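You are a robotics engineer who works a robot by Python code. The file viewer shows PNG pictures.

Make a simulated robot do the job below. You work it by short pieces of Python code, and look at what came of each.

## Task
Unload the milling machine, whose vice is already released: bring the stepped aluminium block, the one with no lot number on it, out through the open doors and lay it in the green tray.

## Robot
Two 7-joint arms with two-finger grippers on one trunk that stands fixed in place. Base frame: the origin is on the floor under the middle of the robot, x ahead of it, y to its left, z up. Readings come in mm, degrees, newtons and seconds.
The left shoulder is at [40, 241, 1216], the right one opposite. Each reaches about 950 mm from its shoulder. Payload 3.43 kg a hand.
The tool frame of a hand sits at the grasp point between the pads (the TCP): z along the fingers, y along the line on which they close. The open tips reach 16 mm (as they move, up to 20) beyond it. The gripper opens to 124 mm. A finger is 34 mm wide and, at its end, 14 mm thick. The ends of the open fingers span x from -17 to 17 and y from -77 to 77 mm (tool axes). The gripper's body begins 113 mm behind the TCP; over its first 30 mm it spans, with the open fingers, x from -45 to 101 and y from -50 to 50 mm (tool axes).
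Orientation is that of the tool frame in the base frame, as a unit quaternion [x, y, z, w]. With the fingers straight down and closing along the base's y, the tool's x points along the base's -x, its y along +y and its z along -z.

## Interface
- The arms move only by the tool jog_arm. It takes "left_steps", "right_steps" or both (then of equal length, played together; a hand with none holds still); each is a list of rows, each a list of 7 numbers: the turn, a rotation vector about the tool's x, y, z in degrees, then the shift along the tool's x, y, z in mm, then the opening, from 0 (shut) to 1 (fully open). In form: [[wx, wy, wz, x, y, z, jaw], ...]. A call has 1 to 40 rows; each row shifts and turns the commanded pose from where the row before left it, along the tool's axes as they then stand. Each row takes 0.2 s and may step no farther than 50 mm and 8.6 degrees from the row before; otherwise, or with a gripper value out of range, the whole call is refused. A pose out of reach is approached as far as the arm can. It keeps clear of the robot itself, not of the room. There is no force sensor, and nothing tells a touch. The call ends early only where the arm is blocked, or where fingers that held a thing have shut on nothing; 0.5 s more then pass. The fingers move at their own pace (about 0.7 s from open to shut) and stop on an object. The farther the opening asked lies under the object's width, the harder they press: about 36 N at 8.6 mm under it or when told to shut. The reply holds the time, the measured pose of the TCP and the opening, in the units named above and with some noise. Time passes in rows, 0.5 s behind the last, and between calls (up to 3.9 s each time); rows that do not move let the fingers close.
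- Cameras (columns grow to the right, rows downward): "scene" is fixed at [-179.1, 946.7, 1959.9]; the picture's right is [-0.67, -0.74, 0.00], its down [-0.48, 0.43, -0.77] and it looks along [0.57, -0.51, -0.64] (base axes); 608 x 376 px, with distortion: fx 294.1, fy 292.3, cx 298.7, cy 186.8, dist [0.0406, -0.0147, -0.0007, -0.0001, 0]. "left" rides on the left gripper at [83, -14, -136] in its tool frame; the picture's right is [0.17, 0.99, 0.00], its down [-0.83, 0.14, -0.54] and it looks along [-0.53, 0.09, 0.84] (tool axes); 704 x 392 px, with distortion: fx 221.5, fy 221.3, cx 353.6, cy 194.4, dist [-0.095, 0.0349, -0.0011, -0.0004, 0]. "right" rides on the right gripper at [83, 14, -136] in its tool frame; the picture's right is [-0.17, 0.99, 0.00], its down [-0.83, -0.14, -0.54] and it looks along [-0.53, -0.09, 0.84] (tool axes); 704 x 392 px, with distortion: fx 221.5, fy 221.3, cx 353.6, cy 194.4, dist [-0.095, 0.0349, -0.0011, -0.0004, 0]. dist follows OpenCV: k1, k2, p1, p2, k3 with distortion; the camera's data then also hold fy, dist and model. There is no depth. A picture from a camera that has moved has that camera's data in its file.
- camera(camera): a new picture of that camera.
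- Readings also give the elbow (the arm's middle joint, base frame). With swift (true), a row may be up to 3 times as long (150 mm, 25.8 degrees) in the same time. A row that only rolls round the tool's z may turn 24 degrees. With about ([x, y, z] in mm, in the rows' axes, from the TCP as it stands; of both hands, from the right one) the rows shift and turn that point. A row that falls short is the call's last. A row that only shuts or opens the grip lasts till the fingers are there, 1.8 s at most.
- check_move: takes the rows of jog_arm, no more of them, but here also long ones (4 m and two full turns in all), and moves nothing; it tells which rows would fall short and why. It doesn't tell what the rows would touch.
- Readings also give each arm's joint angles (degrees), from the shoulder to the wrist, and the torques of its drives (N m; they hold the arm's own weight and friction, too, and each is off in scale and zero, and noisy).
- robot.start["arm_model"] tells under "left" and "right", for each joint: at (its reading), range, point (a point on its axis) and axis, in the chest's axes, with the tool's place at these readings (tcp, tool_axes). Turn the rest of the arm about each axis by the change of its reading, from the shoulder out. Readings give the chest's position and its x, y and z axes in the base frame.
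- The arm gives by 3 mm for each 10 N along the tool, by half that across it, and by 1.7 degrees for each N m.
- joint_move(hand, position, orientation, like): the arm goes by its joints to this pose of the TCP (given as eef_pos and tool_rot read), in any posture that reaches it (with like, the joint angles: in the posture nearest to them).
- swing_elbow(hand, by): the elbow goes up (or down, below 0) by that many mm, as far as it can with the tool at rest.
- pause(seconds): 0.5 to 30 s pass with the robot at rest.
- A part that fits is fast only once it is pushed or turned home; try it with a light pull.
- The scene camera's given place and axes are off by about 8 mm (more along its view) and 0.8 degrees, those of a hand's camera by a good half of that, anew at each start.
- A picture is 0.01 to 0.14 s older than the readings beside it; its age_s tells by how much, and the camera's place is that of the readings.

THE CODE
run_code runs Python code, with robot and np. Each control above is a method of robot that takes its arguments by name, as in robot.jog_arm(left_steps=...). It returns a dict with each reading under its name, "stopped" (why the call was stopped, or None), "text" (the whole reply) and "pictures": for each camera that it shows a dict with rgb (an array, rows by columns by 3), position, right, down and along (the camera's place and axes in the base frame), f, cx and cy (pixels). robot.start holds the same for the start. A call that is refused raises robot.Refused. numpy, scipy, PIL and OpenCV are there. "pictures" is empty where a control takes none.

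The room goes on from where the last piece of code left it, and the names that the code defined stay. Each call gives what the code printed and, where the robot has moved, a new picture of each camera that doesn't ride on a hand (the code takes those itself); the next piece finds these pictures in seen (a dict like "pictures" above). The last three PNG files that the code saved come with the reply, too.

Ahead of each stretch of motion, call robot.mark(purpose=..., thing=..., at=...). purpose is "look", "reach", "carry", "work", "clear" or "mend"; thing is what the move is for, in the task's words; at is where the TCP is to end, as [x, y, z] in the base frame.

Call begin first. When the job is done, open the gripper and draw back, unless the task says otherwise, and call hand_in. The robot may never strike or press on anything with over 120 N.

Request:
begin()

```text
The code runs in /workdir/runs/start0.
time_s: 0.0
left_eef_pos: [314.2, 132.5, 1415.6]
left_tool_rot: [-0.001, 1.0, 0.0, 0.0]
left_finger_gap: 124.0
left_joint angles: [150.8, 31.3, -93.4, 91.4, -96.7, 150.9, -171.4]
left_joint torques: [11.67, -3.16, 6.72, -7.59, 0.07, 0.1, -0.04]
left_elbow: [202.6, 405.1, 1501.5]
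right_eef_pos: [313.5, -132.2, 1415.8]
right_tool_rot: [0.001, 1.0, 0.001, 0.0]
right_finger_gap: 123.8
right_joint angles: [150.7, 31.3, -93.3, 91.4, -96.7, 150.8, -171.1]
right_joint torques: [12.61, -0.59, 5.88, -5.57, 0.13, 0.13, 0.08]
right_elbow: [203.6, -407.7, 1502.3]
chest position: [-1.0, -0.2, 1215.8]
chest axes: [[1.0, 0.0, 0.0], [0.0, 1.0, 0.0], [0.0, 0.0, 1.0]]
at 0 s; pictures: scene
```

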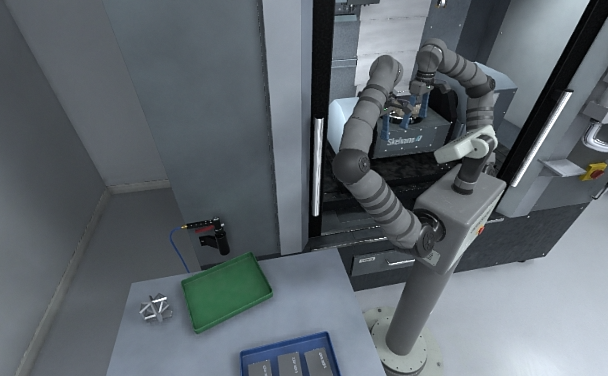

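```python
from PIL import Image
import cv2
print(robot.start.keys())
print(robot.start['arm_model'])
P={}
for c in ['scene','left','right']:
    r=robot.camera(camera=c)
    p=r['pictures'][c]; P[c]=p
    print({k:v for k,v in p.items() if k!='rgb'})
    im=Image.fromarray(p['rgb']); im=im.resize((im.width*2,im.height*2),Image.LANCZOS); im.save(c+'0.png')
```

```text
dict_keys(['stopped', 'text', 'time_s', 'left_eef_pos', 'left_tool_rot', 'left_finger_gap', 'left_joint angles', 'left_joint torques', 'left_elbow', 'right_eef_pos', 'right_tool_rot', 'right_finger_gap', 'right_joint angles', 'right_joint torques', 'right_elbow', 'chest position', 'chest axes', 'pictures', 'arm_model'])
{'left': {'at': [150.84, 31.29, -93.43, 91.4, -96.72, 150.88, -171.36], 'range': [[-66.0, 170.0], [-23.0, 147.0], [-147.0, 147.0], [2.0, 144.0], [-164.0, 164.0], [-164.0, 164.0], [-172.0, 172.0]], 'point': [[40.0, 168.3, 0.0], [40.0, 241.2, 0.0], [85.8, 298.3, 82.0], [202.0, 404.8, 286.5], [246.6, 328.3, 353.3], [313.3, 132.5, 445.0], [313.3, 132.4, 390.0]], 'axis': [[0.0, -1.0, 0.0], [-0.8732, 0.0, 0.4873], [-0.4164, -0.5194, -0.7462], [0.8565, 0.0512, -0.5136], [-0.2946, 0.8654, -0.4052], [0.1303, 0.8563, 0.4998], [0.0001, 0.0004, 1.0]], 'slides': [False, False, False, False, False, False, False], 'tcp': [313.3, 132.4, 200.0], 'tool_axes': [[-1.0, 0.0002, 0.0001], [0.0002, 1.0, -0.0004], [-0.0001, -0.0004, -1.0]]}, 'right': {'at': [150.74, 31.35, -93.32, 91.42, -96.65, 150.79, -171.11], 'range': [[-66.0, 170.0], [-23.0, 147.0], [-147.0, 147.0], [2.0, 144.0], [-164.0, 164.0], [-164.0, 164.0], [-172.0, 172.0]], 'point': [[40.0, -168.4, 0.0], [40.0, -241.3, 0.0], [85.9, -298.4, 81.9], [202.4, -405.2, 286.2], [246.9, -328.6, 353.0], [313.4, -132.9, 444.9], [313.4, -132.7, 389.9]], 'axis': [[0.0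, -1.0, 0.0], [0.8725, 0.0, -0.4887], [0.4174, -0.5202, 0.7451], [-0.8563, 0.0494, 0.5142], [0.2939, 0.8652, 0.4062], [-0.1324, 0.8569, -0.4981], [-0.0004, 0.0024, -1.0]], 'slides': [False, False, False, False, False, False, False], 'tcp': [313.3, -132.3, 199.9], 'tool_axes': [[-1.0, 0.0019, 0.0004], [0.0019, 1.0, 0.0023], [-0.0004, 0.0024, -1.0]]}}
{'position': array([-179.1,  946.7, 1959.9]), 'right': array([-0.6713, -0.7412,  0.    ]), 'down': array([-0.4759,  0.4311, -0.7666]), 'along': array([ 0.5682, -0.5146, -0.6421]), 'f': 294.1, 'cx': 298.7, 'cy': 186.8, 'fy': 292.3, 'dist': array([ 0.0406, -0.0147, -0.0007, -0.0001,  0.    ]), 'model': 'radial', 'age_s': 0.093}
{'position': array([ 229.1,  118.4, 1550.7]), 'right': array([-0.1655,  0.9862,  0.0012]), 'down': array([0.8305, 0.1387, 0.5395]), 'along': array([ 0.5318,  0.0903, -0.842 ]), 'f': 221.5, 'cx': 353.6, 'cy': 194.4, 'fy': 221.3, 'dist': array([-0.095 ,  0.0349, -0.0011, -0.0004,  0.    ]), 'model': 'radial', 'age_s': 0.076}
{'position': array([ 230.1, -118.4, 1552.5]), 'right': array([0.1695, 0.9856, 0.0017]), 'down': array([ 0.8307, -0.1437,  0.5379]), 'along': array([ 0.5303, -0.0898, -0.8431]), 'f': 221.5, 'cx': 353.6, 'cy': 194.4, 'fy': 221.3, 'dist': array([-0.095 ,  0.0349, -0.0011, -0.0004,  0.    ]), 'model': 'radial', 'age_s': 0.077}
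at 0 s; pictures: scene0.png, left0.png, right0.png
```

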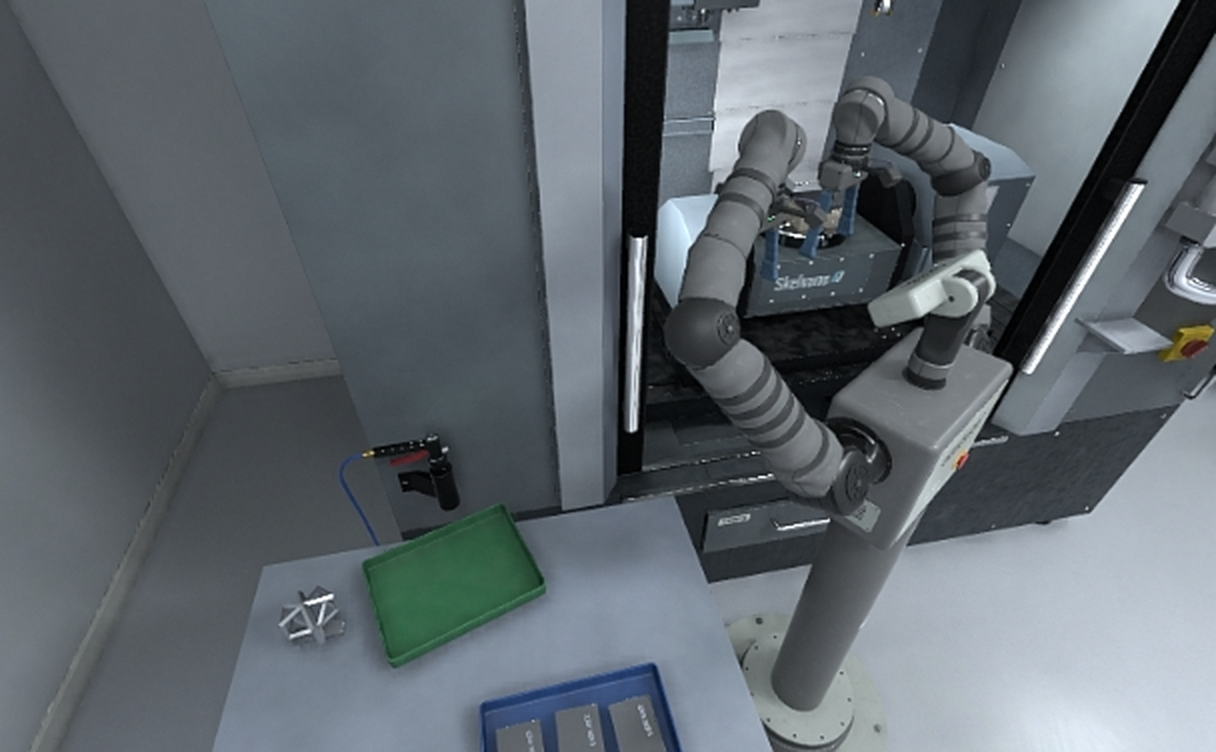

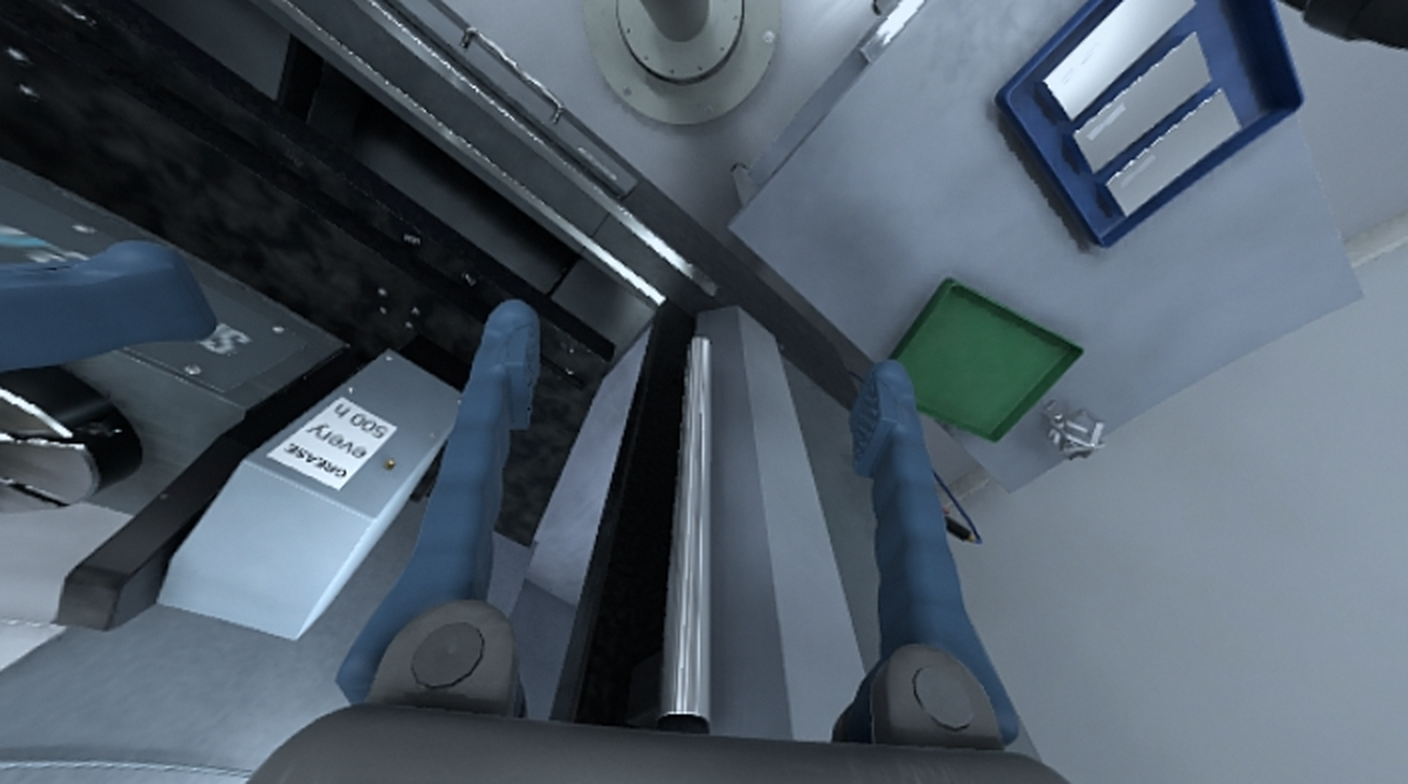

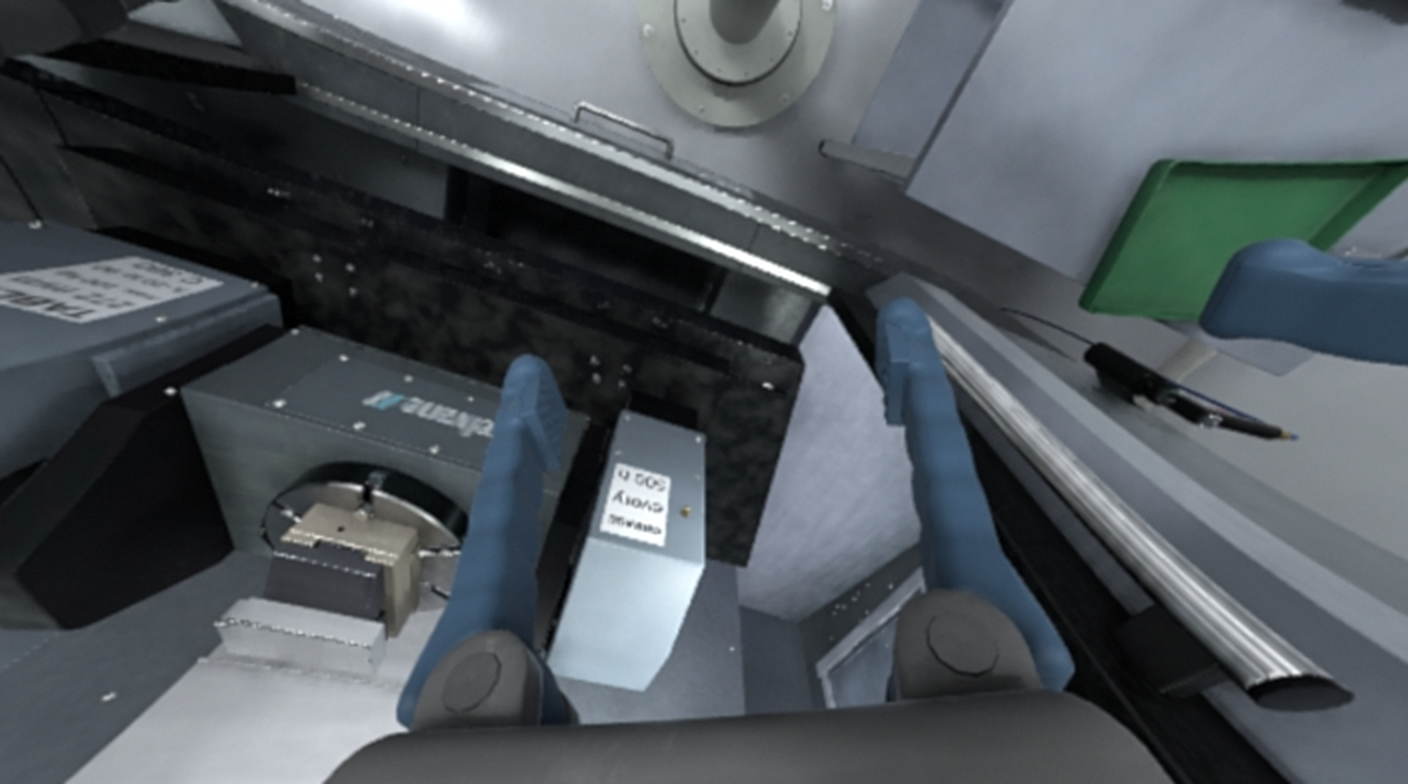

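```python
from scipy.spatial.transform import Rotation as R
def Kof(p): return np.array([[p['f'],0,p['cx']],[0,p['fy'],p['cy']],[0,0,1.]])
def Rof(p): return np.array([p['right'],p['down'],p['along']]).T
def ray(p,u,v):
    n=cv2.undistortPointsIter(np.array([[[u,v]]],float),Kof(p),np.array(p['dist']),None,None,(3,100,1e-9))[0,0]
    d=Rof(p)@np.array([n[0],n[1],1]); return np.array(p['position'],float), d/np.linalg.norm(d)
def onz(p,u,v,z):
    o,d=ray(p,u,v); return o+d*(z-o[2])/d[2]
def proj(p,X):
    X=np.atleast_2d(X).astype(float); Xc=(X-p['position'])@Rof(p)
    return cv2.projectPoints(Xc,np.zeros(3),np.zeros(3),Kof(p),np.array(p['dist']))[0][:,0]
def tri(*obs):
    A=np.zeros((3,3));b=np.zeros(3);rs=[]
    for p,u,v in obs:
        o,d=ray(p,u,v);M=np.eye(3)-np.outer(d,d);A+=M;b+=M@o;rs.append((o,M))
    X=np.linalg.solve(A,b); return X.round(1),[round(float(np.linalg.norm(M@(X-o))),1) for o,M in rs]
def crop(p,x0,y0,x1,y1,s,name,grid=10,gam=1.0):
    a=p['rgb'][y0:y1,x0:x1]
    a=(255*(a/255.)**gam).astype(np.uint8)
    a=cv2.resize(a,None,fx=s,fy=s,interpolation=cv2.INTER_CUBIC)
    a=np.ascontiguousarray(a)
    for x in range((x0//grid+1)*grid,x1,grid):
        X=int((x-x0+.5)*s); cv2.line(a,(X,0),(X,8),(255,255,0),1); cv2.putText(a,str(x),(X-12,20),0,0.38,(255,255,0),1)
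    for y in range((y0//grid+1)*grid,y1,grid):
        Y=int((y-y0+.5)*s); cv2.line(a,(0,Y),(8,Y),(255,255,0),1); cv2.putText(a,str(y),(10,Y+4),0,0.38,(255,255,0),1)
    Image.fromarray(a).save(name)
crop(P['right'],80,210,260,360,7,'a.png')
crop(P['scene'],350,50,480,170,8,'b.png')
crop(P['scene'],130,200,380,376,5,'c.png')
```

```text
at 0 s; pictures: a.png, b.png, c.png
```

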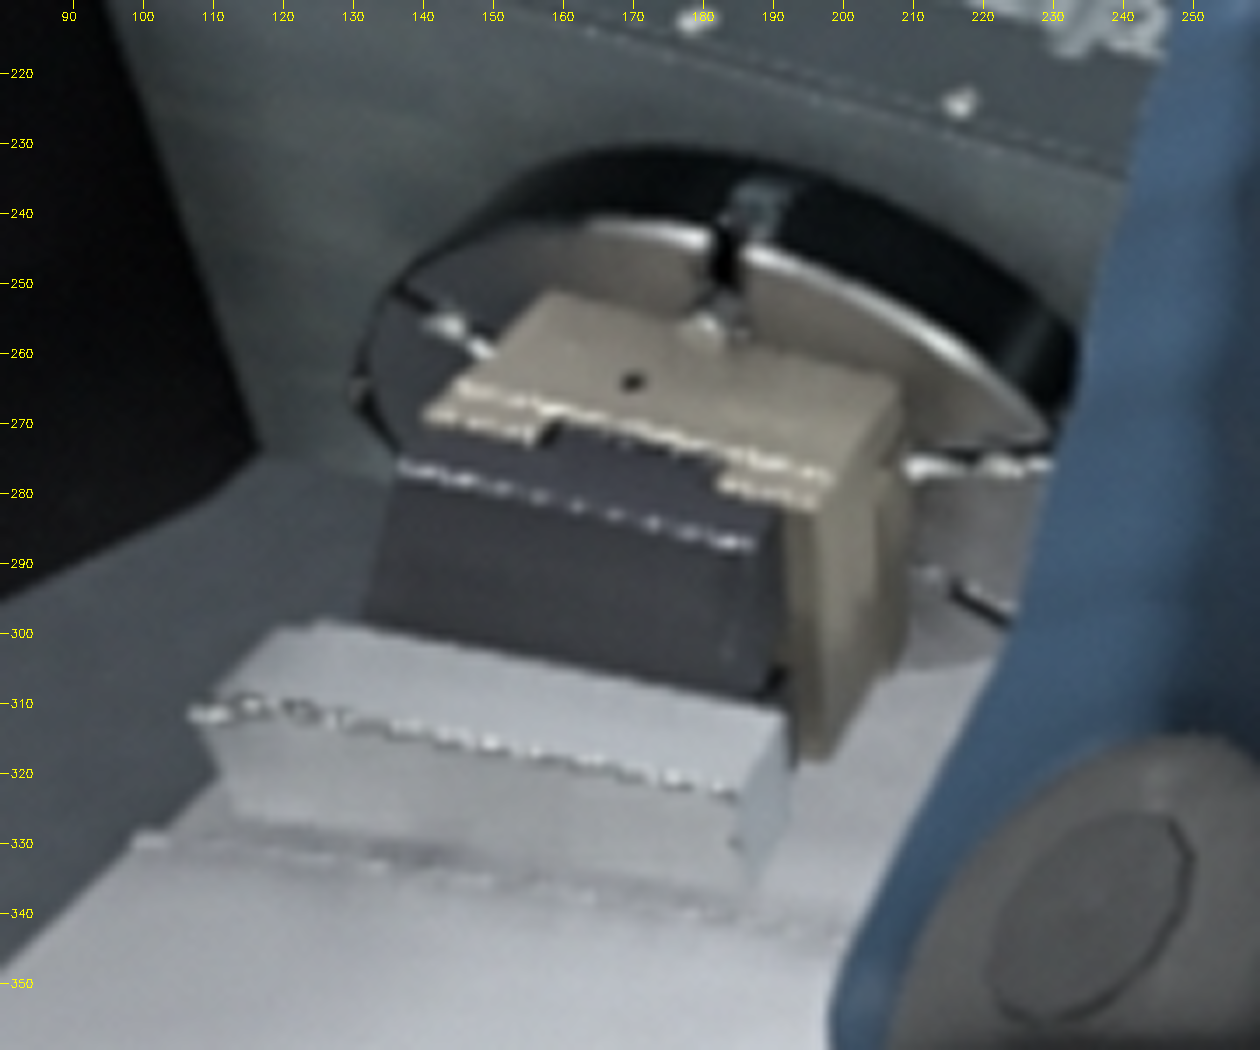

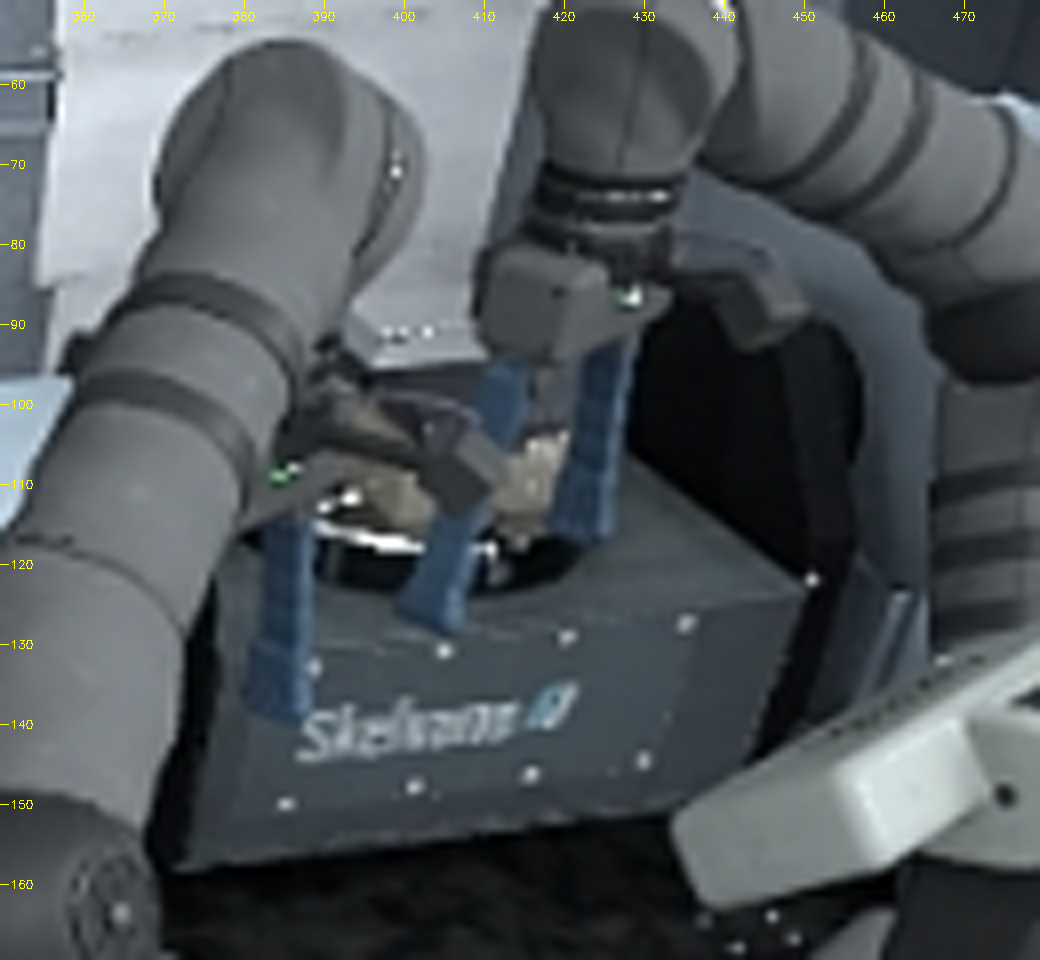

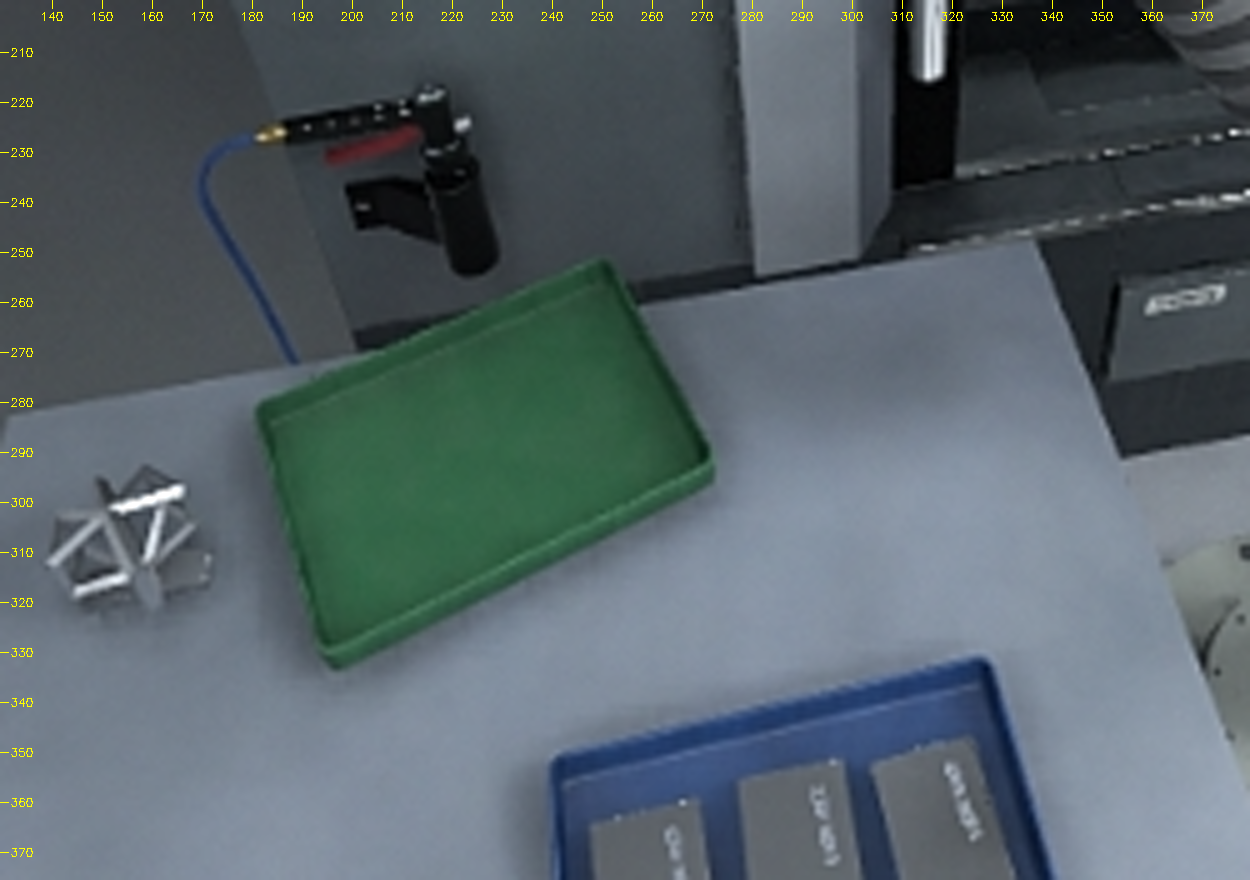

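```python
S,L,Rr=P['scene'],P['left'],P['right']
def h(u,v): return ((u+.5)/2-.5,(v+.5)/2-.5)
print('screws')
for s,r in [((435.3,127.4),(280,403)),((420.5,129),(359,426)),((405,130.8),(434,449)),((430,144.6),(344,357)),((416,146.2),(408,379)),((451,122),(171,391))]:
    print(tri((S,*s),(Rr,*h(*r))))
print('tray')
print(tri((S,250.5,251.5),(Rr,*h(1082,302))))
print(tri((S,272,291),(Rr,*h(1160,161)),(L,*h(948,279))))
print(tri((S,196,331),(L,*h(1083,350))))
print(tri((S,181,281),(L,*h(996,441))))
print('table')
print(tri((S,337,248),(Rr,*h(906,192)),(L,*h(729,227))))
print(tri((S,131.5,283),(L,*h(1010,492)),(Rr,*h(1282,376))))
print('handle top,bottom')
print(tri((S,319,119),(L,*h(686,718)),(Rr,*h(1298,690))))
print(tri((S,315.5,215),(L,*h(701,340))))
print('block top front right/left (ray with z)')
for z in (1100,1150,1200,1250):
    print(z,[onz(Rr,u,v,z).round() for u,v in [(107,311.5),(185,323),(185,337),(113,326)]], proj(S,onz(Rr,185,323,z)))
crop(P['left'],0,130,240,330,5,'a.png')
crop(P['scene'],380,70,430,125,20,'b.png',gam=0.8)
```

```text
screws
(array([ 448.6, -732.9, 1091.9]), [4.8, 4.8])
(array([ 500.2, -649.5, 1091. ]), [1.8, 1.8])
(array([ 551. , -560.4, 1093.2]), [0.6, 0.6])
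(array([ 440.1, -716.4,  982.1]), [3.9, 3.9])
(array([ 492.7, -639.5,  979.2]), [0.7, 0.7])
(array([ 391.5, -787.3, 1133.1]), [6.8, 6.8])
tray
(array([630. , 524. , 809.4]), [2.6, 2.6])
(array([399.3, 576.4, 810.8]), [0.2, 0.2, 0.4])
(array([467.3, 894. , 825.1]), [10.9, 10.9])
(array([708. , 840.4, 821.7]), [9.2, 9.2])
table
(array([385.7, 183.6, 784.9]), [5.6, 4.3, 2.3])
(array([ 877.6, 1000.8,  790.6]), [15.2, 8.2, 7.2])
handle top,bottom
(array([ 560.5,  166.6, 1429.9]), [12.9, 7.4, 9.1])
(array([559.3, 163. , 871.3]), [2.2, 2.2])
block top front right/left (ray with z)
1100 [array([  898., -1237.,  1100.]), array([1035., -985., 1100.]), array([ 1153., -1064.,  1100.]), array([ 1004., -1304.,  1100.])] [[380.43619832  87.79016892]]
1150 [array([  824., -1114.,  1150.]), array([ 946., -889., 1150.]), array([1051., -960., 1150.]), array([  919., -1173.,  1150.])] [[383.99102565  87.90080955]]
1200 [array([ 751., -990., 1200.]), array([ 857., -794., 1200.]), array([ 949., -855., 1200.]), array([  833., -1042.,  1200.])] [[388.02423456  88.02522587]]
1250 [array([ 677., -866., 1250.]), array([ 768., -698., 1250.]), array([ 847., -751., 1250.]), array([ 748., -911., 1250.])] [[392.63948855  88.16618008]]
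at 0 s; pictures: a.png, b.png
```

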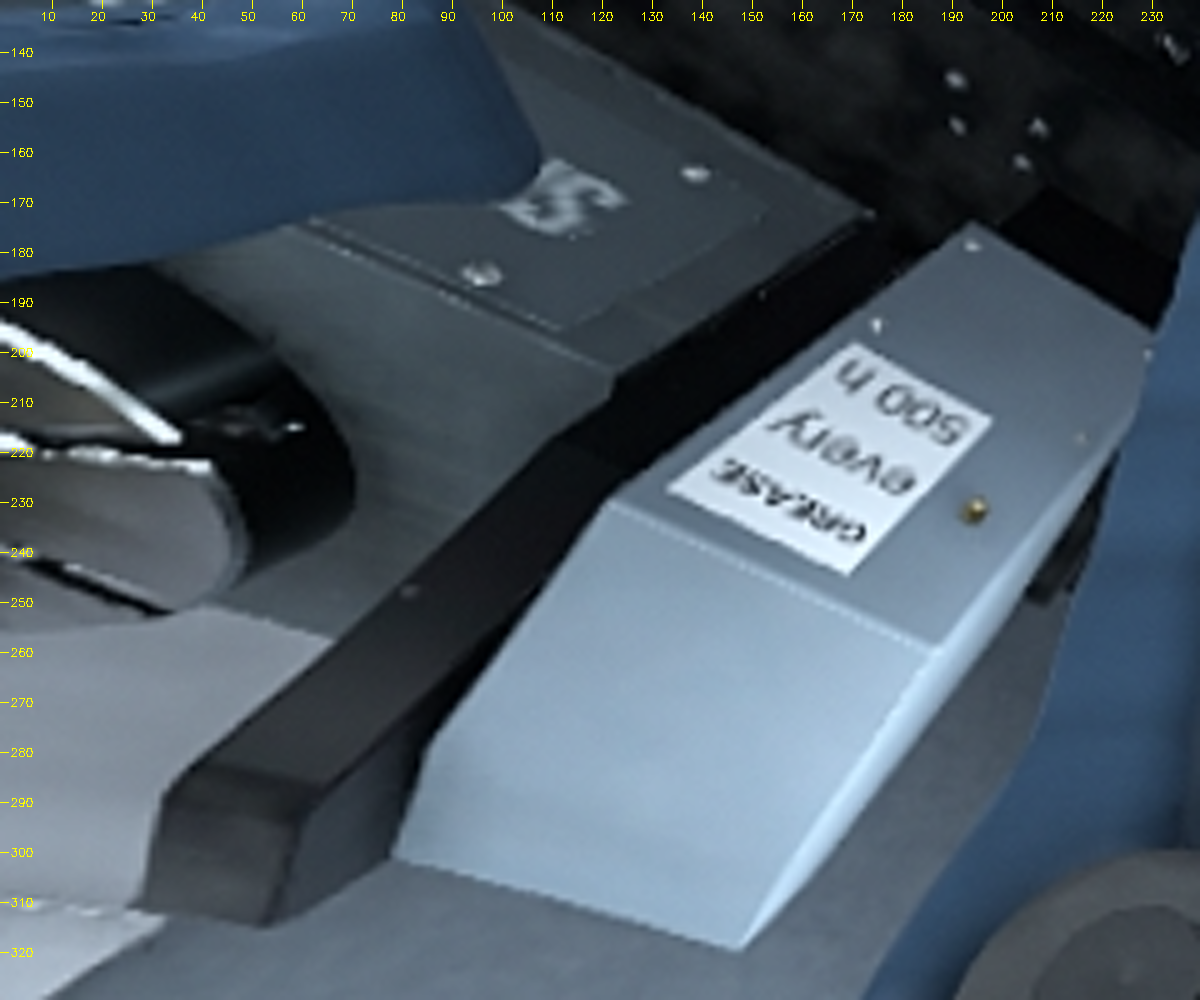

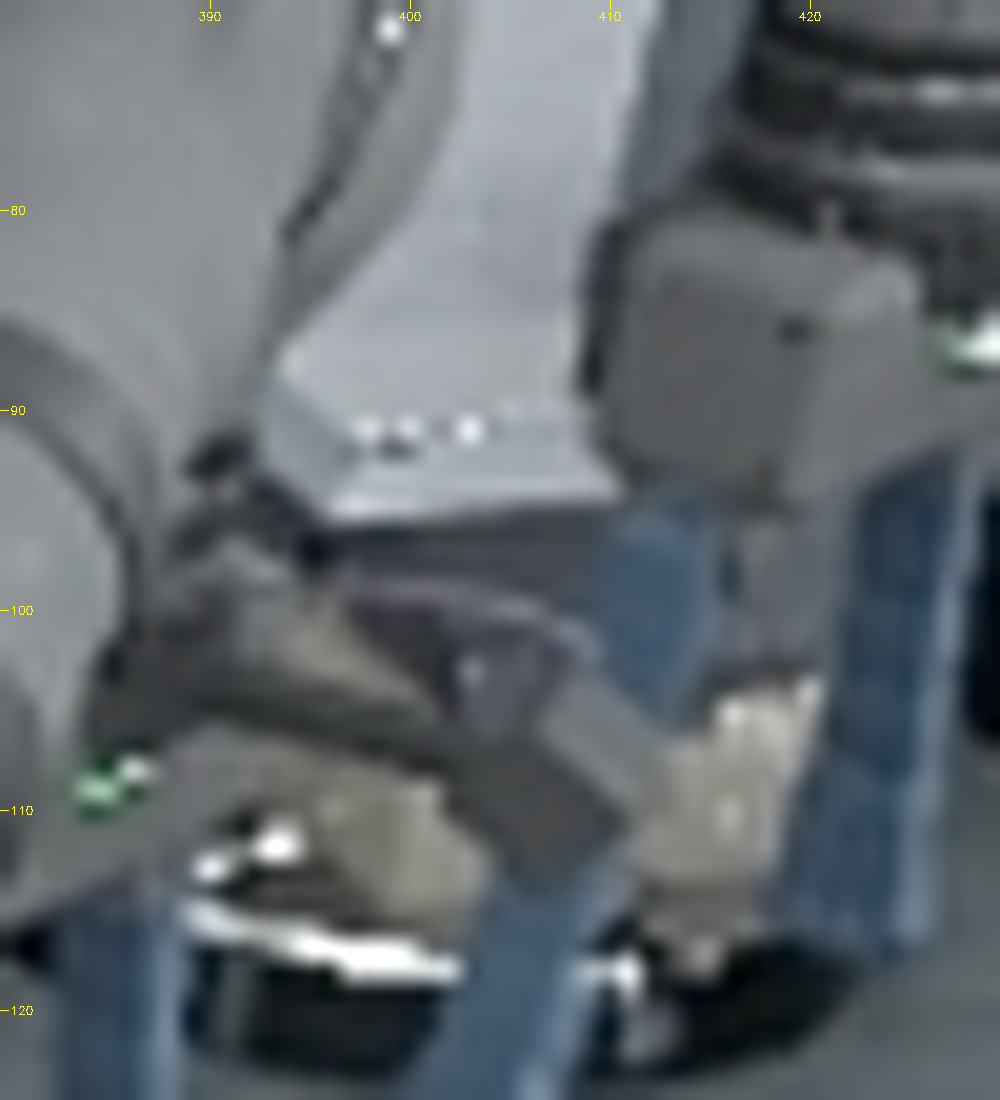

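```python
a=np.radians(-31); U=np.array([np.cos(a),np.sin(a),0]); V=np.array([-np.sin(a),np.cos(a),0]); Z=np.array([0,0,1.])
Mf=np.array([U,V,Z])
def m(X): return (Mf@np.array(X)).round(1)
def b(u,v,z): return u*U+v*V+z*Z
X,e=tri((S,397.3,91),(Rr,185,323));print(X,e,m(X))
X,e=tri((S,396,95.7),(Rr,191.5,311.5));print(X,e,m(X))
X,e=tri((S,393.3,87.5),(Rr,186.5,337));print(X,e,m(X))
X,e=tri((S,420.3,103.8),(Rr,140,268.5));print('vice',X,e,m(X))
X,e=tri((S,412,118),(Rr,183,244));print('slot',X,e,m(X))
for z in (1270,1280,1290):
    print(z,[m(onz(Rr,u,v,z)) for u,v in [(107,311.5),(185,323),(186,337),(113,326),(99,330)]])
print('handle',m([560,165,1430]))
print('left door edge', m(tri((S,321.5,235),(Rr,*h(830,297)),(L,*h(663,303)))[0]))
for n in ['left_eef_pos','right_eef_pos','left_elbow','right_elbow']: print(n,m(robot.start[n]))
print(m([40,241,1216]),m([40,-241,1216]))
def onu(p,u_,v_,uu):
    o,d=ray(p,u_,v_); return m(o+d*(uu-o@U)/(d@U))
for uu in (395,440,470):
    print(uu,'r handle',onu(S,568,91,uu),onu(S,514,186,uu),'r door edge',onu(S,590,0,uu),onu(S,497,175,uu),'l door',onu(S,334,0,uu),onu(S,321.5,235,uu))
for uu in (900,930,960):print('spindle',onu(S,441,7,uu))
crop(P['scene'],300,0,608,260,4,'b.png',grid=20,gam=0.7)
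```

```text
[ 680.6 -603.1 1291.6] [7.3, 7.3] [ 894.  -166.4 1291.6]
[ 690.4 -616.5 1256.7] [7.3, 7.3] [ 909.3 -172.9 1256.7]
[ 710.3 -604.3 1306.7] [10.5, 10.5] [ 920.1 -152.2 1306.7]
vice [ 616.5 -802.3 1166.3] [0.8, 0.8] [ 941.7 -370.2 1166.3]
slot [ 576.3 -659.7 1131.8] [0.2, 0.2] [ 833.8 -268.7 1131.8]
1270 [array([ 975.6, -366.9, 1270. ]), array([ 967.7, -188. , 1270. ]), array([1054.8, -189.7, 1270. ]), array([1053.8, -368.4, 1270. ]), array([1086.9, -404.3, 1270. ])]
1280 [array([ 950.2, -353.3, 1280. ]), array([ 942.6, -180.8, 1280. ]), array([1026.6, -182.4, 1280. ]), array([1025.6, -354.8, 1280. ]), array([1057.5, -389.4, 1280. ])]
1290 [array([ 924.8, -339.8, 1290. ]), array([ 917.5, -173.5, 1290. ]), array([ 998.4, -175.1, 1290. ]), array([ 997.5, -341.1, 1290. ]), array([1028.2, -374.5, 1290. ])]
handle [ 395.   429.9 1430. ]
left door edge [468.8 378.5 638.7]
left_eef_pos [ 201.1  275.4 1415.6]
right_eef_pos [ 336.8   48.1 1415.8]
left_elbow [ -35.   451.6 1501.5]
right_elbow [ 384.5 -244.6 1502.3]
[ -89.8  227.2 1216. ] [ 158.4 -186.  1216. ]
395 r handle [ 395. -695. 1432.] [ 395.  -723.3  879.6] r door edge [ 395.  -548.8 1779.5] [ 395.  -567.5  982. ] l door [ 395.   403.7 1812.9] [395.  385.6 702.8]
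440 r handle [ 440.  -756.4 1409.1] [ 440.  -786.   832.7] r door edge [ 440.  -603.8 1771.7] [ 440.  -623.4  939.6] l door [ 440.   390.  1806.6] [440.  371.1 648.2]
470 r handle [ 470.  -797.3 1393.8] [ 470.  -827.7  801.4] r door edge [ 470.  -640.6 1766.4] [ 470.  -660.7  911.2] l door [ 470.   380.9 1802.3] [470.  361.4 611.8]
spindle [ 900.  -301.9 1693.3]
spindle [ 930.  -321.8 1688.1]
spindle [ 960.  -341.7 1682.9]
at 0 s; pictures: b.png
```

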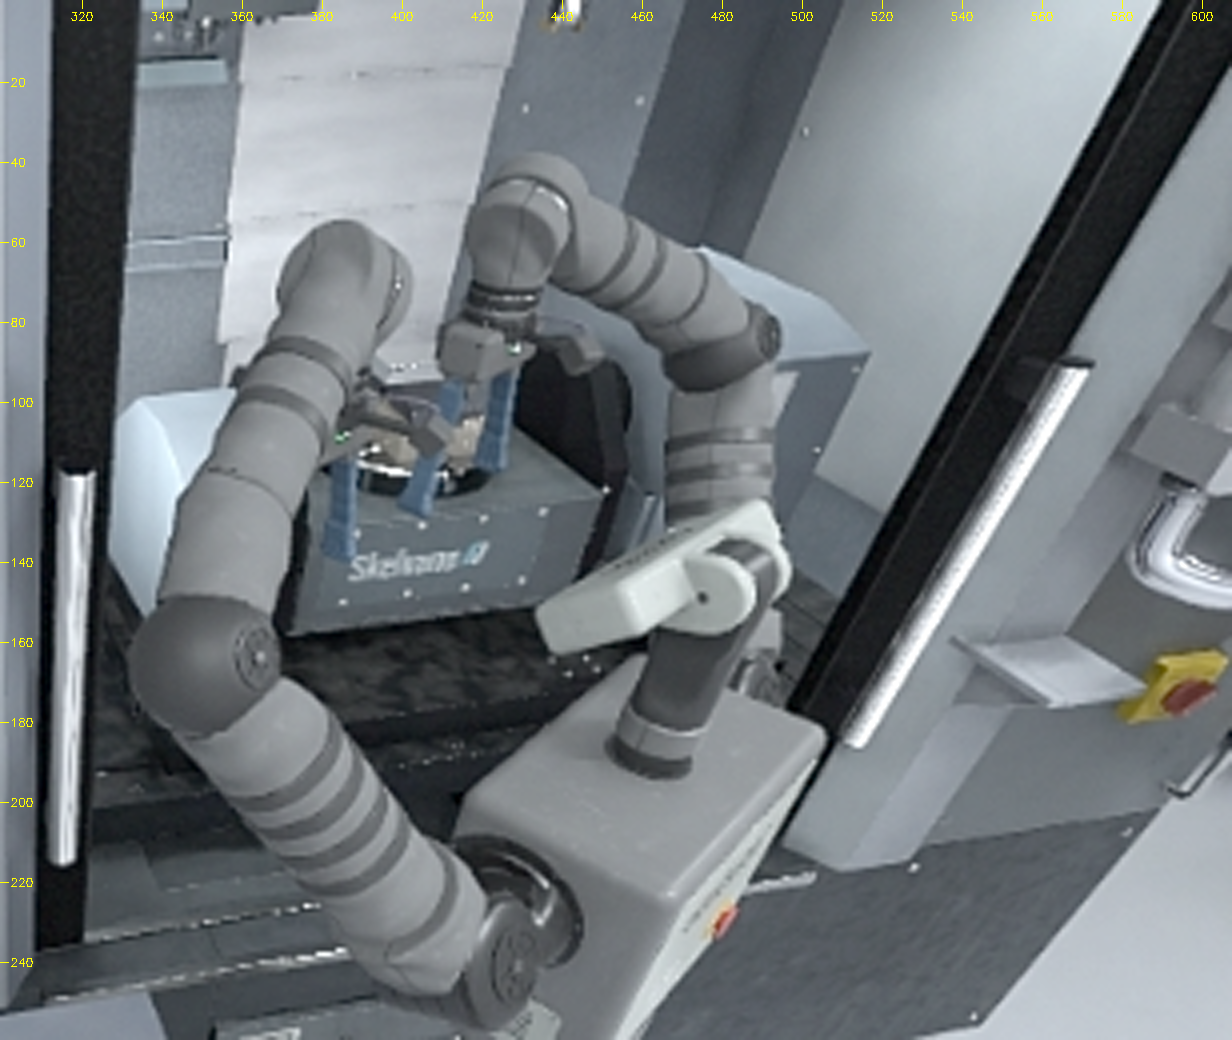

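```python
crop(P['left'],480,0,670,140,6,'a.png')
crop(P['left'],430,120,570,250,8,'b.png')
crop(P['right'],60,110,380,350,4,'c.png',grid=20,gam=0.7)
```

```text
at 0 s; pictures: a.png, b.png, c.png
```

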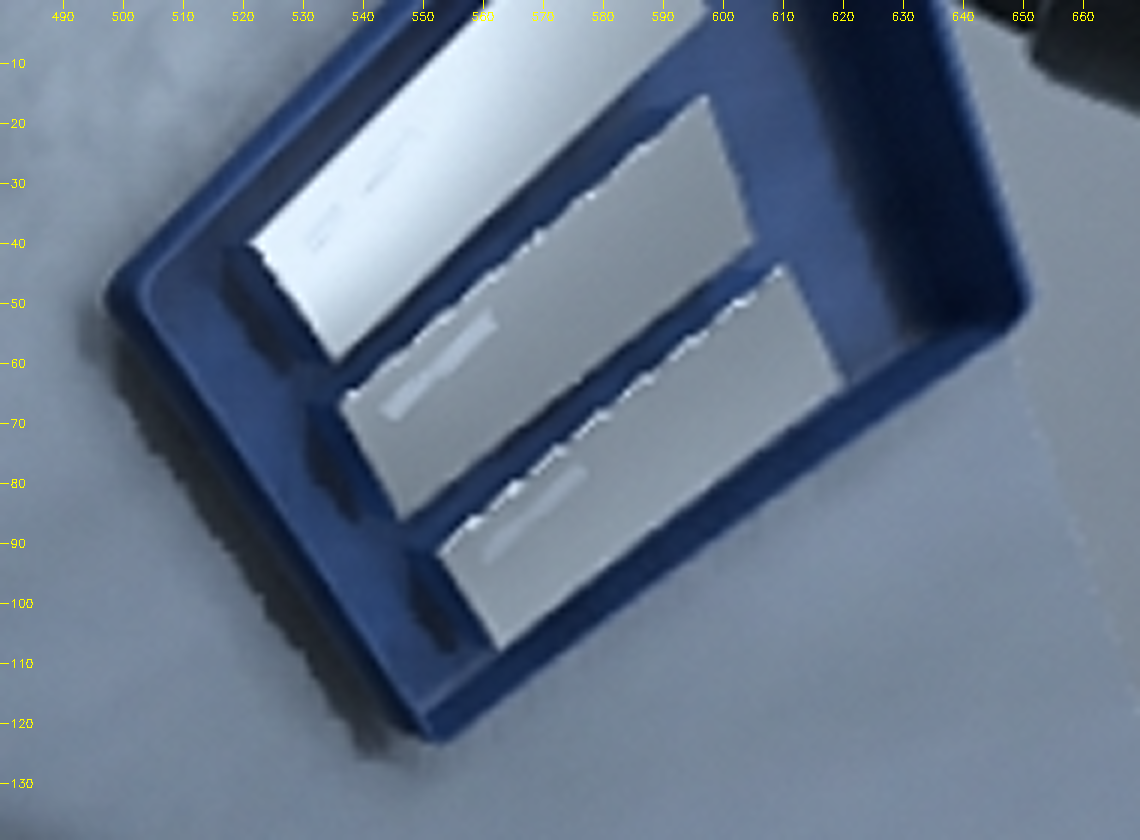

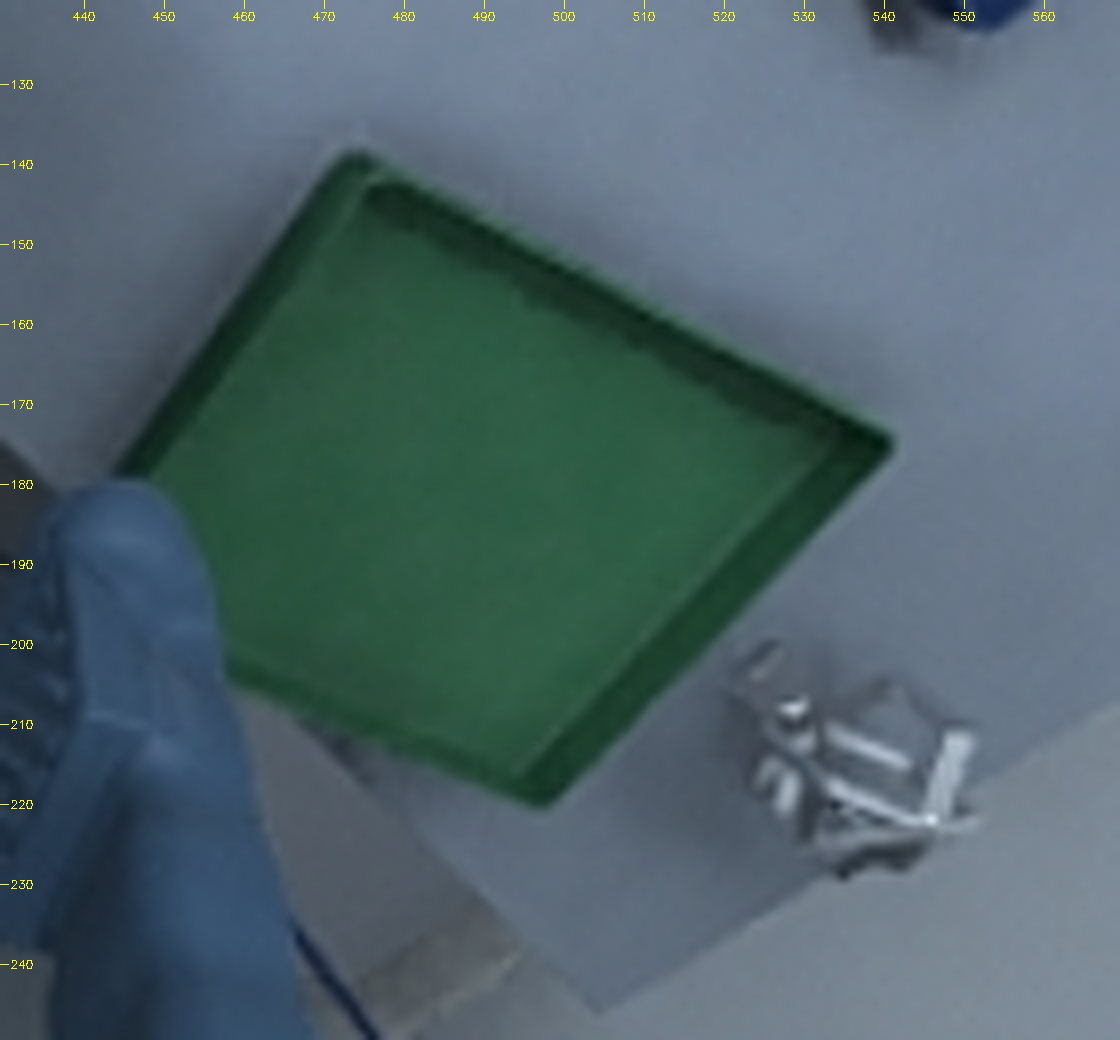

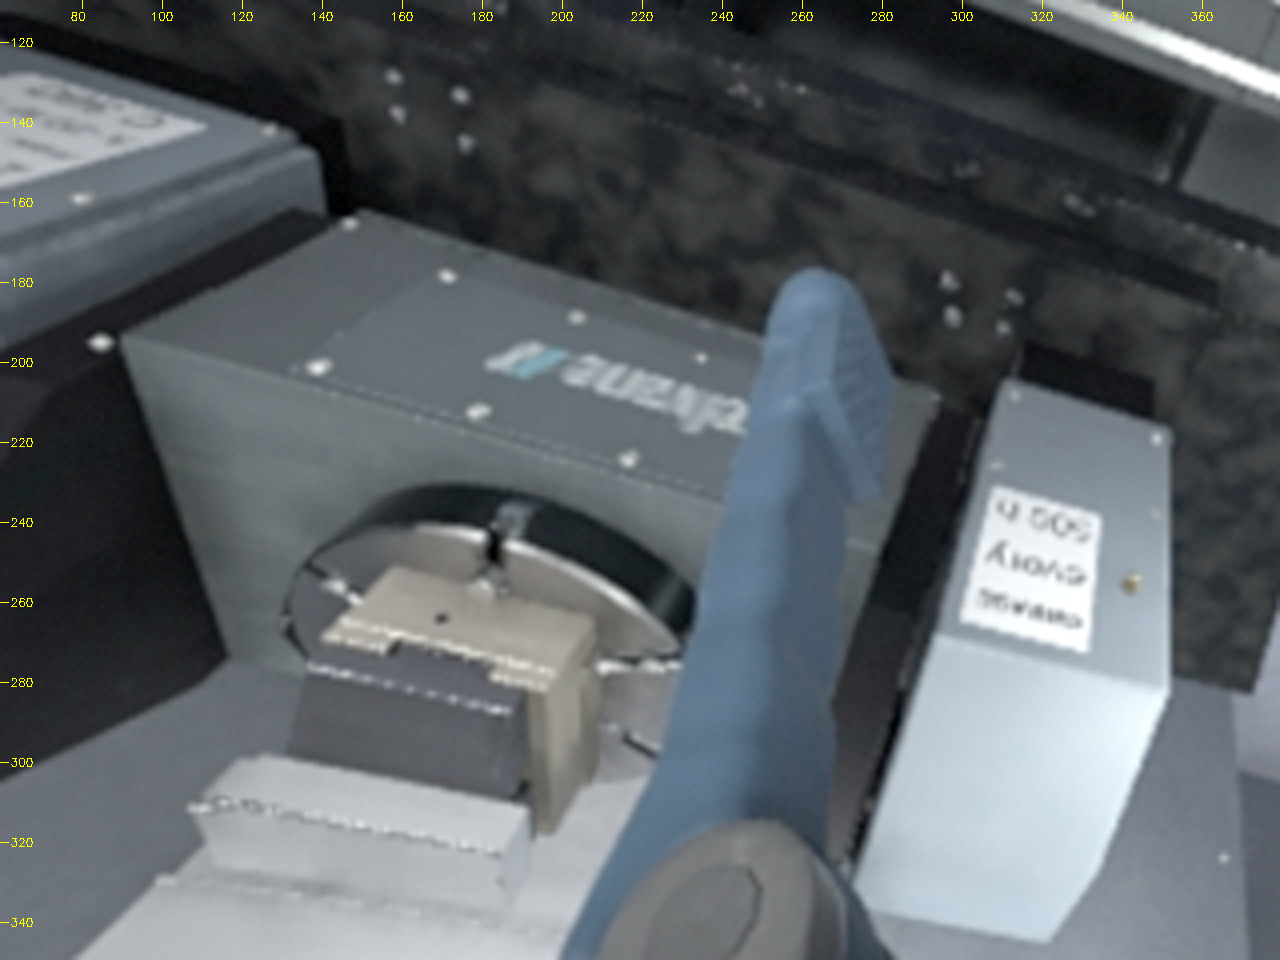

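```python
from scipy.optimize import least_squares
PIC={'S0':('scene',S),'L0':('left',L),'R0':('right',Rr)}
OBS={
's1':{'S0':(435.3,127.4),'R0':(139,201.3)},
's2':{'S0':(420.5,129),'R0':(179,212.3)},
's3':{'S0':(405,130.8),'R0':(216.6,224.2)},
's4':{'S0':(388.7,132.8),'L0':(96,184.3)},
's5':{'S0':(430,144.6),'R0':(171.4,178.4)},
's6':{'S0':(416,146.2),'R0':(203.7,188.7)},
's7':{'S0':(401.3,147.8),'R0':(234.7,198.8)},
's8':{'S0':(385.3,150),'L0':(138.7,164.2)},
's9':{'S0':(451,122),'R0':(84.6,195)},
'nip':{'L0':(194.3,231.7),'R0':(342.3,255.2)},
'lab1':{'L0':(170.3,198),'R0':(307.5,231)},
'lab2':{'L0':(198.3,213.3),'R0':(334.7,237.7)},
'lab3':{'L0':(169.3,244.8),'R0':(332,272.5)},
'lab4':{'L0':(132.7,227.3),'R0':(299.5,264.7)},
'g1':{'L0':(190.5,145.2),'R0':(296.6,179.5)},
'g2':{'L0':(191,154.7),'R0':(297.7,188.5)},
'g3':{'L0':(207.3,155),'R0':(313.2,183.7)},
'g4':{'L0':(204,162),'R0':(310.4,191.5)},
'g5':{'L0':(194,178.7),'R0':(313.2,208.3)},
'g6':{'L0':(147.5,319.5),'R0':(321.5,344.8)},
'g7':{'L0':(78,301),'R0':(273,334.5)},
'b1':{'S0':(247.5,364),'L0':(562.5,108)},
'b2':{'S0':(269,359.5),'L0':(552.5,92)},
'b3':{'S0':(277.5,355),'L0':(546.5,86.5)},
'b4':{'S0':(298,351.5),'L0':(536,67)},
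'b5':{'S0':(303.5,351.5),'L0':(535,60)},
'b6':{'S0':(324,347.5),'L0':(521,40)},
't1':{'S0':(250.5,251.5),'R0':h(1082,302)},
't2':{'S0':(272,291),'R0':h(1160,161),'L0':(473.7,138.3)},
't3':{'S0':(195.5,331),'L0':(541,174.5)},
't4':{'S0':(180.7,281),'L0':(497.5,220.5)},
'T1':{'S0':(336.7,247.7),'R0':h(906,192),'L0':h(729,227)},
'T2':{'S0':(131.3,283),'L0':(504.3,246.2),'R0':h(1282,376)},
'blkFL':{'S0':(397.3,91),'R0':(185,323)},
'blkFLb':{'S0':(396,95.7),'R0':(191.5,311.5)},
}
CAMS=['scene','left','right']
def corr(p,c):
    q=dict(p); R0=Rof(p); u_,s_,vt=np.linalg.svd(R0); R0=u_@vt
    R1=R0@R.from_rotvec(np.radians(c[:3])).as_matrix()
    q['position']=np.array(p['position'])+R0@c[3:6]; q['right'],q['down'],q['along']=R1.T
    return q
def BA(verbose=True):
    names=list(OBS); pn=list(PIC)
    X0=np.array([tri(*[(PIC[k][1],*uv) for k,uv in OBS[n].items()])[0] for n in names])
    npic=len(pn)
    def unpack(x):
        C={c:x[6*i:6*i+6] for i,c in enumerate(CAMS)}
        D={k:x[18+6*i:24+6*i] for i,k in enumerate(pn)}
        return C,D,x[18+6*npic:].reshape(-1,3)
    def f(x):
        C,D,X=unpack(x); r=[]
        for k in pn:
            q=corr(PIC[k][1],C[PIC[k][0]]+D[k])
            idx=[i for i,n in enumerate(names) if k in OBS[n]]
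            if idx: r+=list(((proj(q,X[idx])-np.array([OBS[names[i]][k] for i in idx]))/0.5).ravel())
        for c in CAMS:
            s=np.array([.6,.6,.6,6,6,10]) if c=='scene' else np.array([.35,.35,.35,3,3,4])
            r+=list(C[c]/s)
        for k in pn: r+=list(D[k]/(np.array([.1,.1,.1,.6,.6,.6]) if PIC[k][0]!='scene' else 1e-2))
        return np.array(r)
    s=least_squares(f,np.r_[np.zeros(18+6*npic),X0.ravel()],loss='soft_l1',f_scale=2,x_scale='jac')
    C,D,X=unpack(s.x)
    Q={k:corr(PIC[k][1],C[PIC[k][0]]+D[k]) for k in pn}
    if verbose:
        for c in CAMS: print(c,C[c].round(2))
        for n,x in zip(names,X): print(n,x.round(1),m(x),{k:round(float(np.linalg.norm(proj(Q[k],x)[0]-uv)),1) for k,uv in OBS[n].items()})
    return C,Q,dict(zip(names,X))
C,Q,XX=BA()
zb=np.mean([XX['b%d'%i][2] for i in range(1,7)])
c=[onz(Q['L0'],u,v,zb) for u,v in [(536,67),(546.5,86.5),(605,39.5),(597.3,15)]]
print(zb,[np.linalg.norm(c[i]-c[(i+1)%4]) for i in range(4)])
```

```text
scene [ 0.44  0.18  0.6   1.79 -2.21 -3.45]
left [ 0.02 -0.06 -0.33  0.39 -0.08  0.18]
right [ 0.16 -0.07  0.14  0.07 -0.02  1.  ]
s1 [ 423.2 -683.7 1130.3] [ 714.9 -368.1 1130.3] {'S0': 0.1, 'R0': 0.0}
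s2 [ 468.2 -596.9 1135. ] [ 708.7 -270.5 1135. ] {'S0': 0.1, 'R0': 0.0}
s3 [ 521.9 -523.4 1130.7] [ 716.9 -179.8 1130.7] {'S0': 0.1, 'R0': 0.0}
s4 [ 566.7 -427.8 1136.2] [ 706.1  -74.8 1136.2] {'S0': 0.0, 'L0': 0.0}
s5 [ 421.2 -681.9 1016.1] [ 712.2 -367.6 1016.1] {'S0': 0.0, 'R0': 0.0}
s6 [ 468.6 -601.4 1018.6] [ 711.4 -274.2 1018.6] {'S0': 0.2, 'R0': 0.1}
s7 [ 519.  -526.2 1016.5] [ 715.9 -183.7 1016.5] {'S0': 0.0, 'R0': 0.0}
s8 [ 566.4 -426.6 1023.8] [ 705.2  -73.9 1023.8] {'S0': 0.4, 'L0': 0.2}
s9 [ 375.  -755.6 1157. ] [ 710.5 -454.5 1157. ] {'S0': 0.0, 'R0': 0.0}
nip [ 672.6 -225.7 1141. ] [ 692.7  152.9 1141. ] {'L0': 0.1, 'R0': 0.1}
lab1 [ 627.4 -321.  1075.2] [ 703.1   48.  1075.2] {'L0': 0.1, 'R0': 0.1}
lab2 [ 663.  -248.6 1079.6] [ 696.4  128.3 1079.6] {'L0': 0.2, 'R0': 0.2}
lab3 [ 664.  -247.4 1201.1] [ 696.5  130.  1201.1] {'L0': 0.1, 'R0': 0.1}
lab4 [ 624.9 -318.7 1198.9] [ 699.8   48.6 1198.9] {'L0': 0.3, 'R0': 0.3}
g1 [ 560.6 -378.1  870. ] [675.3 -35.3 870. ] {'L0': 0.0, 'R0': 0.0}
g2 [ 598.5 -387.   866. ] [712.3 -23.5 866. ] {'L0': 0.1, 'R0': 0.1}
g3 [ 586.1 -324.   872.8] [669.3  24.2 872.8] {'L0': 0.1, 'R0': 0.1}
g4 [ 618.5 -344.5  867.3] [707.6  23.3 867.3] {'L0': 0.0, 'R0': 0.0}
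g5 [ 625.6 -320.1  967.8] [701.1  47.8 967.8] {'L0': 0.1, 'R0': 0.1}
g6 [ 902.2 -329.8 1264.8] [ 943.2  181.9 1264.8] {'L0': 0.3, 'R0': 0.3}
g7 [ 813.5 -441.7 1270.6] [ 924.8   40.3 1270.6] {'L0': 0.3, 'R0': 0.3}
b1 [240.1 807.9 829.8] [-210.3  816.2  829.8] {'S0': 0.2, 'L0': 0.2}
b2 [202.6 744.8 827.6] [-210.   742.8  827.6] {'S0': 0.3, 'L0': 0.2}
b3 [192.4 714.1 830. ] [-202.9  711.2  830. ] {'S0': 0.2, 'L0': 0.2}
b4 [151.5 652.  827.2] [-205.9  637.   827.2] {'S0': 0.0, 'L0': 0.0}
b5 [136.8 637.6 828.8] [-211.1  616.9  828.8] {'S0': 0.3, 'L0': 0.2}
b6 [ 99.1 572.6 822.5] [-209.9  541.9  822.5] {'S0': 0.2, 'L0': 0.1}
t1 [628.7 515.9 818. ] [273.2 766.  818. ] {'S0': 2.1, 'R0': 1.6}
t2 [397.4 567.8 819.7] [ 48.2 691.4 819.7] {'S0': 1.7, 'R0': 0.2, 'L0': 1.5}
t3 [469.2 886.7 831. ] [ -54.5 1001.7  831. ] {'S0': 0.5, 'L0': 0.5}
t4 [707.5 831.6 832.4] [ 178.2 1077.2  832.4] {'S0': 0.1, 'L0': 0.1}
T1 [384.4 179.6 799.5] [237.  351.9 799.5] {'S0': 0.5, 'R0': 0.3, 'L0': 0.2}
T2 [876.1 990.2 799.9] [ 241.  1300.   799.9] {'S0': 0.7, 'L0': 0.2, 'R0': 0.5}
blkFL [ 648.2 -571.3 1314.2] [ 849.8 -155.8 1314.2] {'S0': 0.1, 'R0': 0.0}
blkFLb [ 655.5 -581.1 1283. ] [ 861.2 -160.4 1283. ] {'S0': 0.1, 'R0': 0.0}
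827.6166251267801 [np.float64(76.65251909166629), np.float64(149.76631161089443), np.float64(75.10449648562842), np.float64(149.967626425597)]
at 0 s; pictures: none, as the robot has not moved
```

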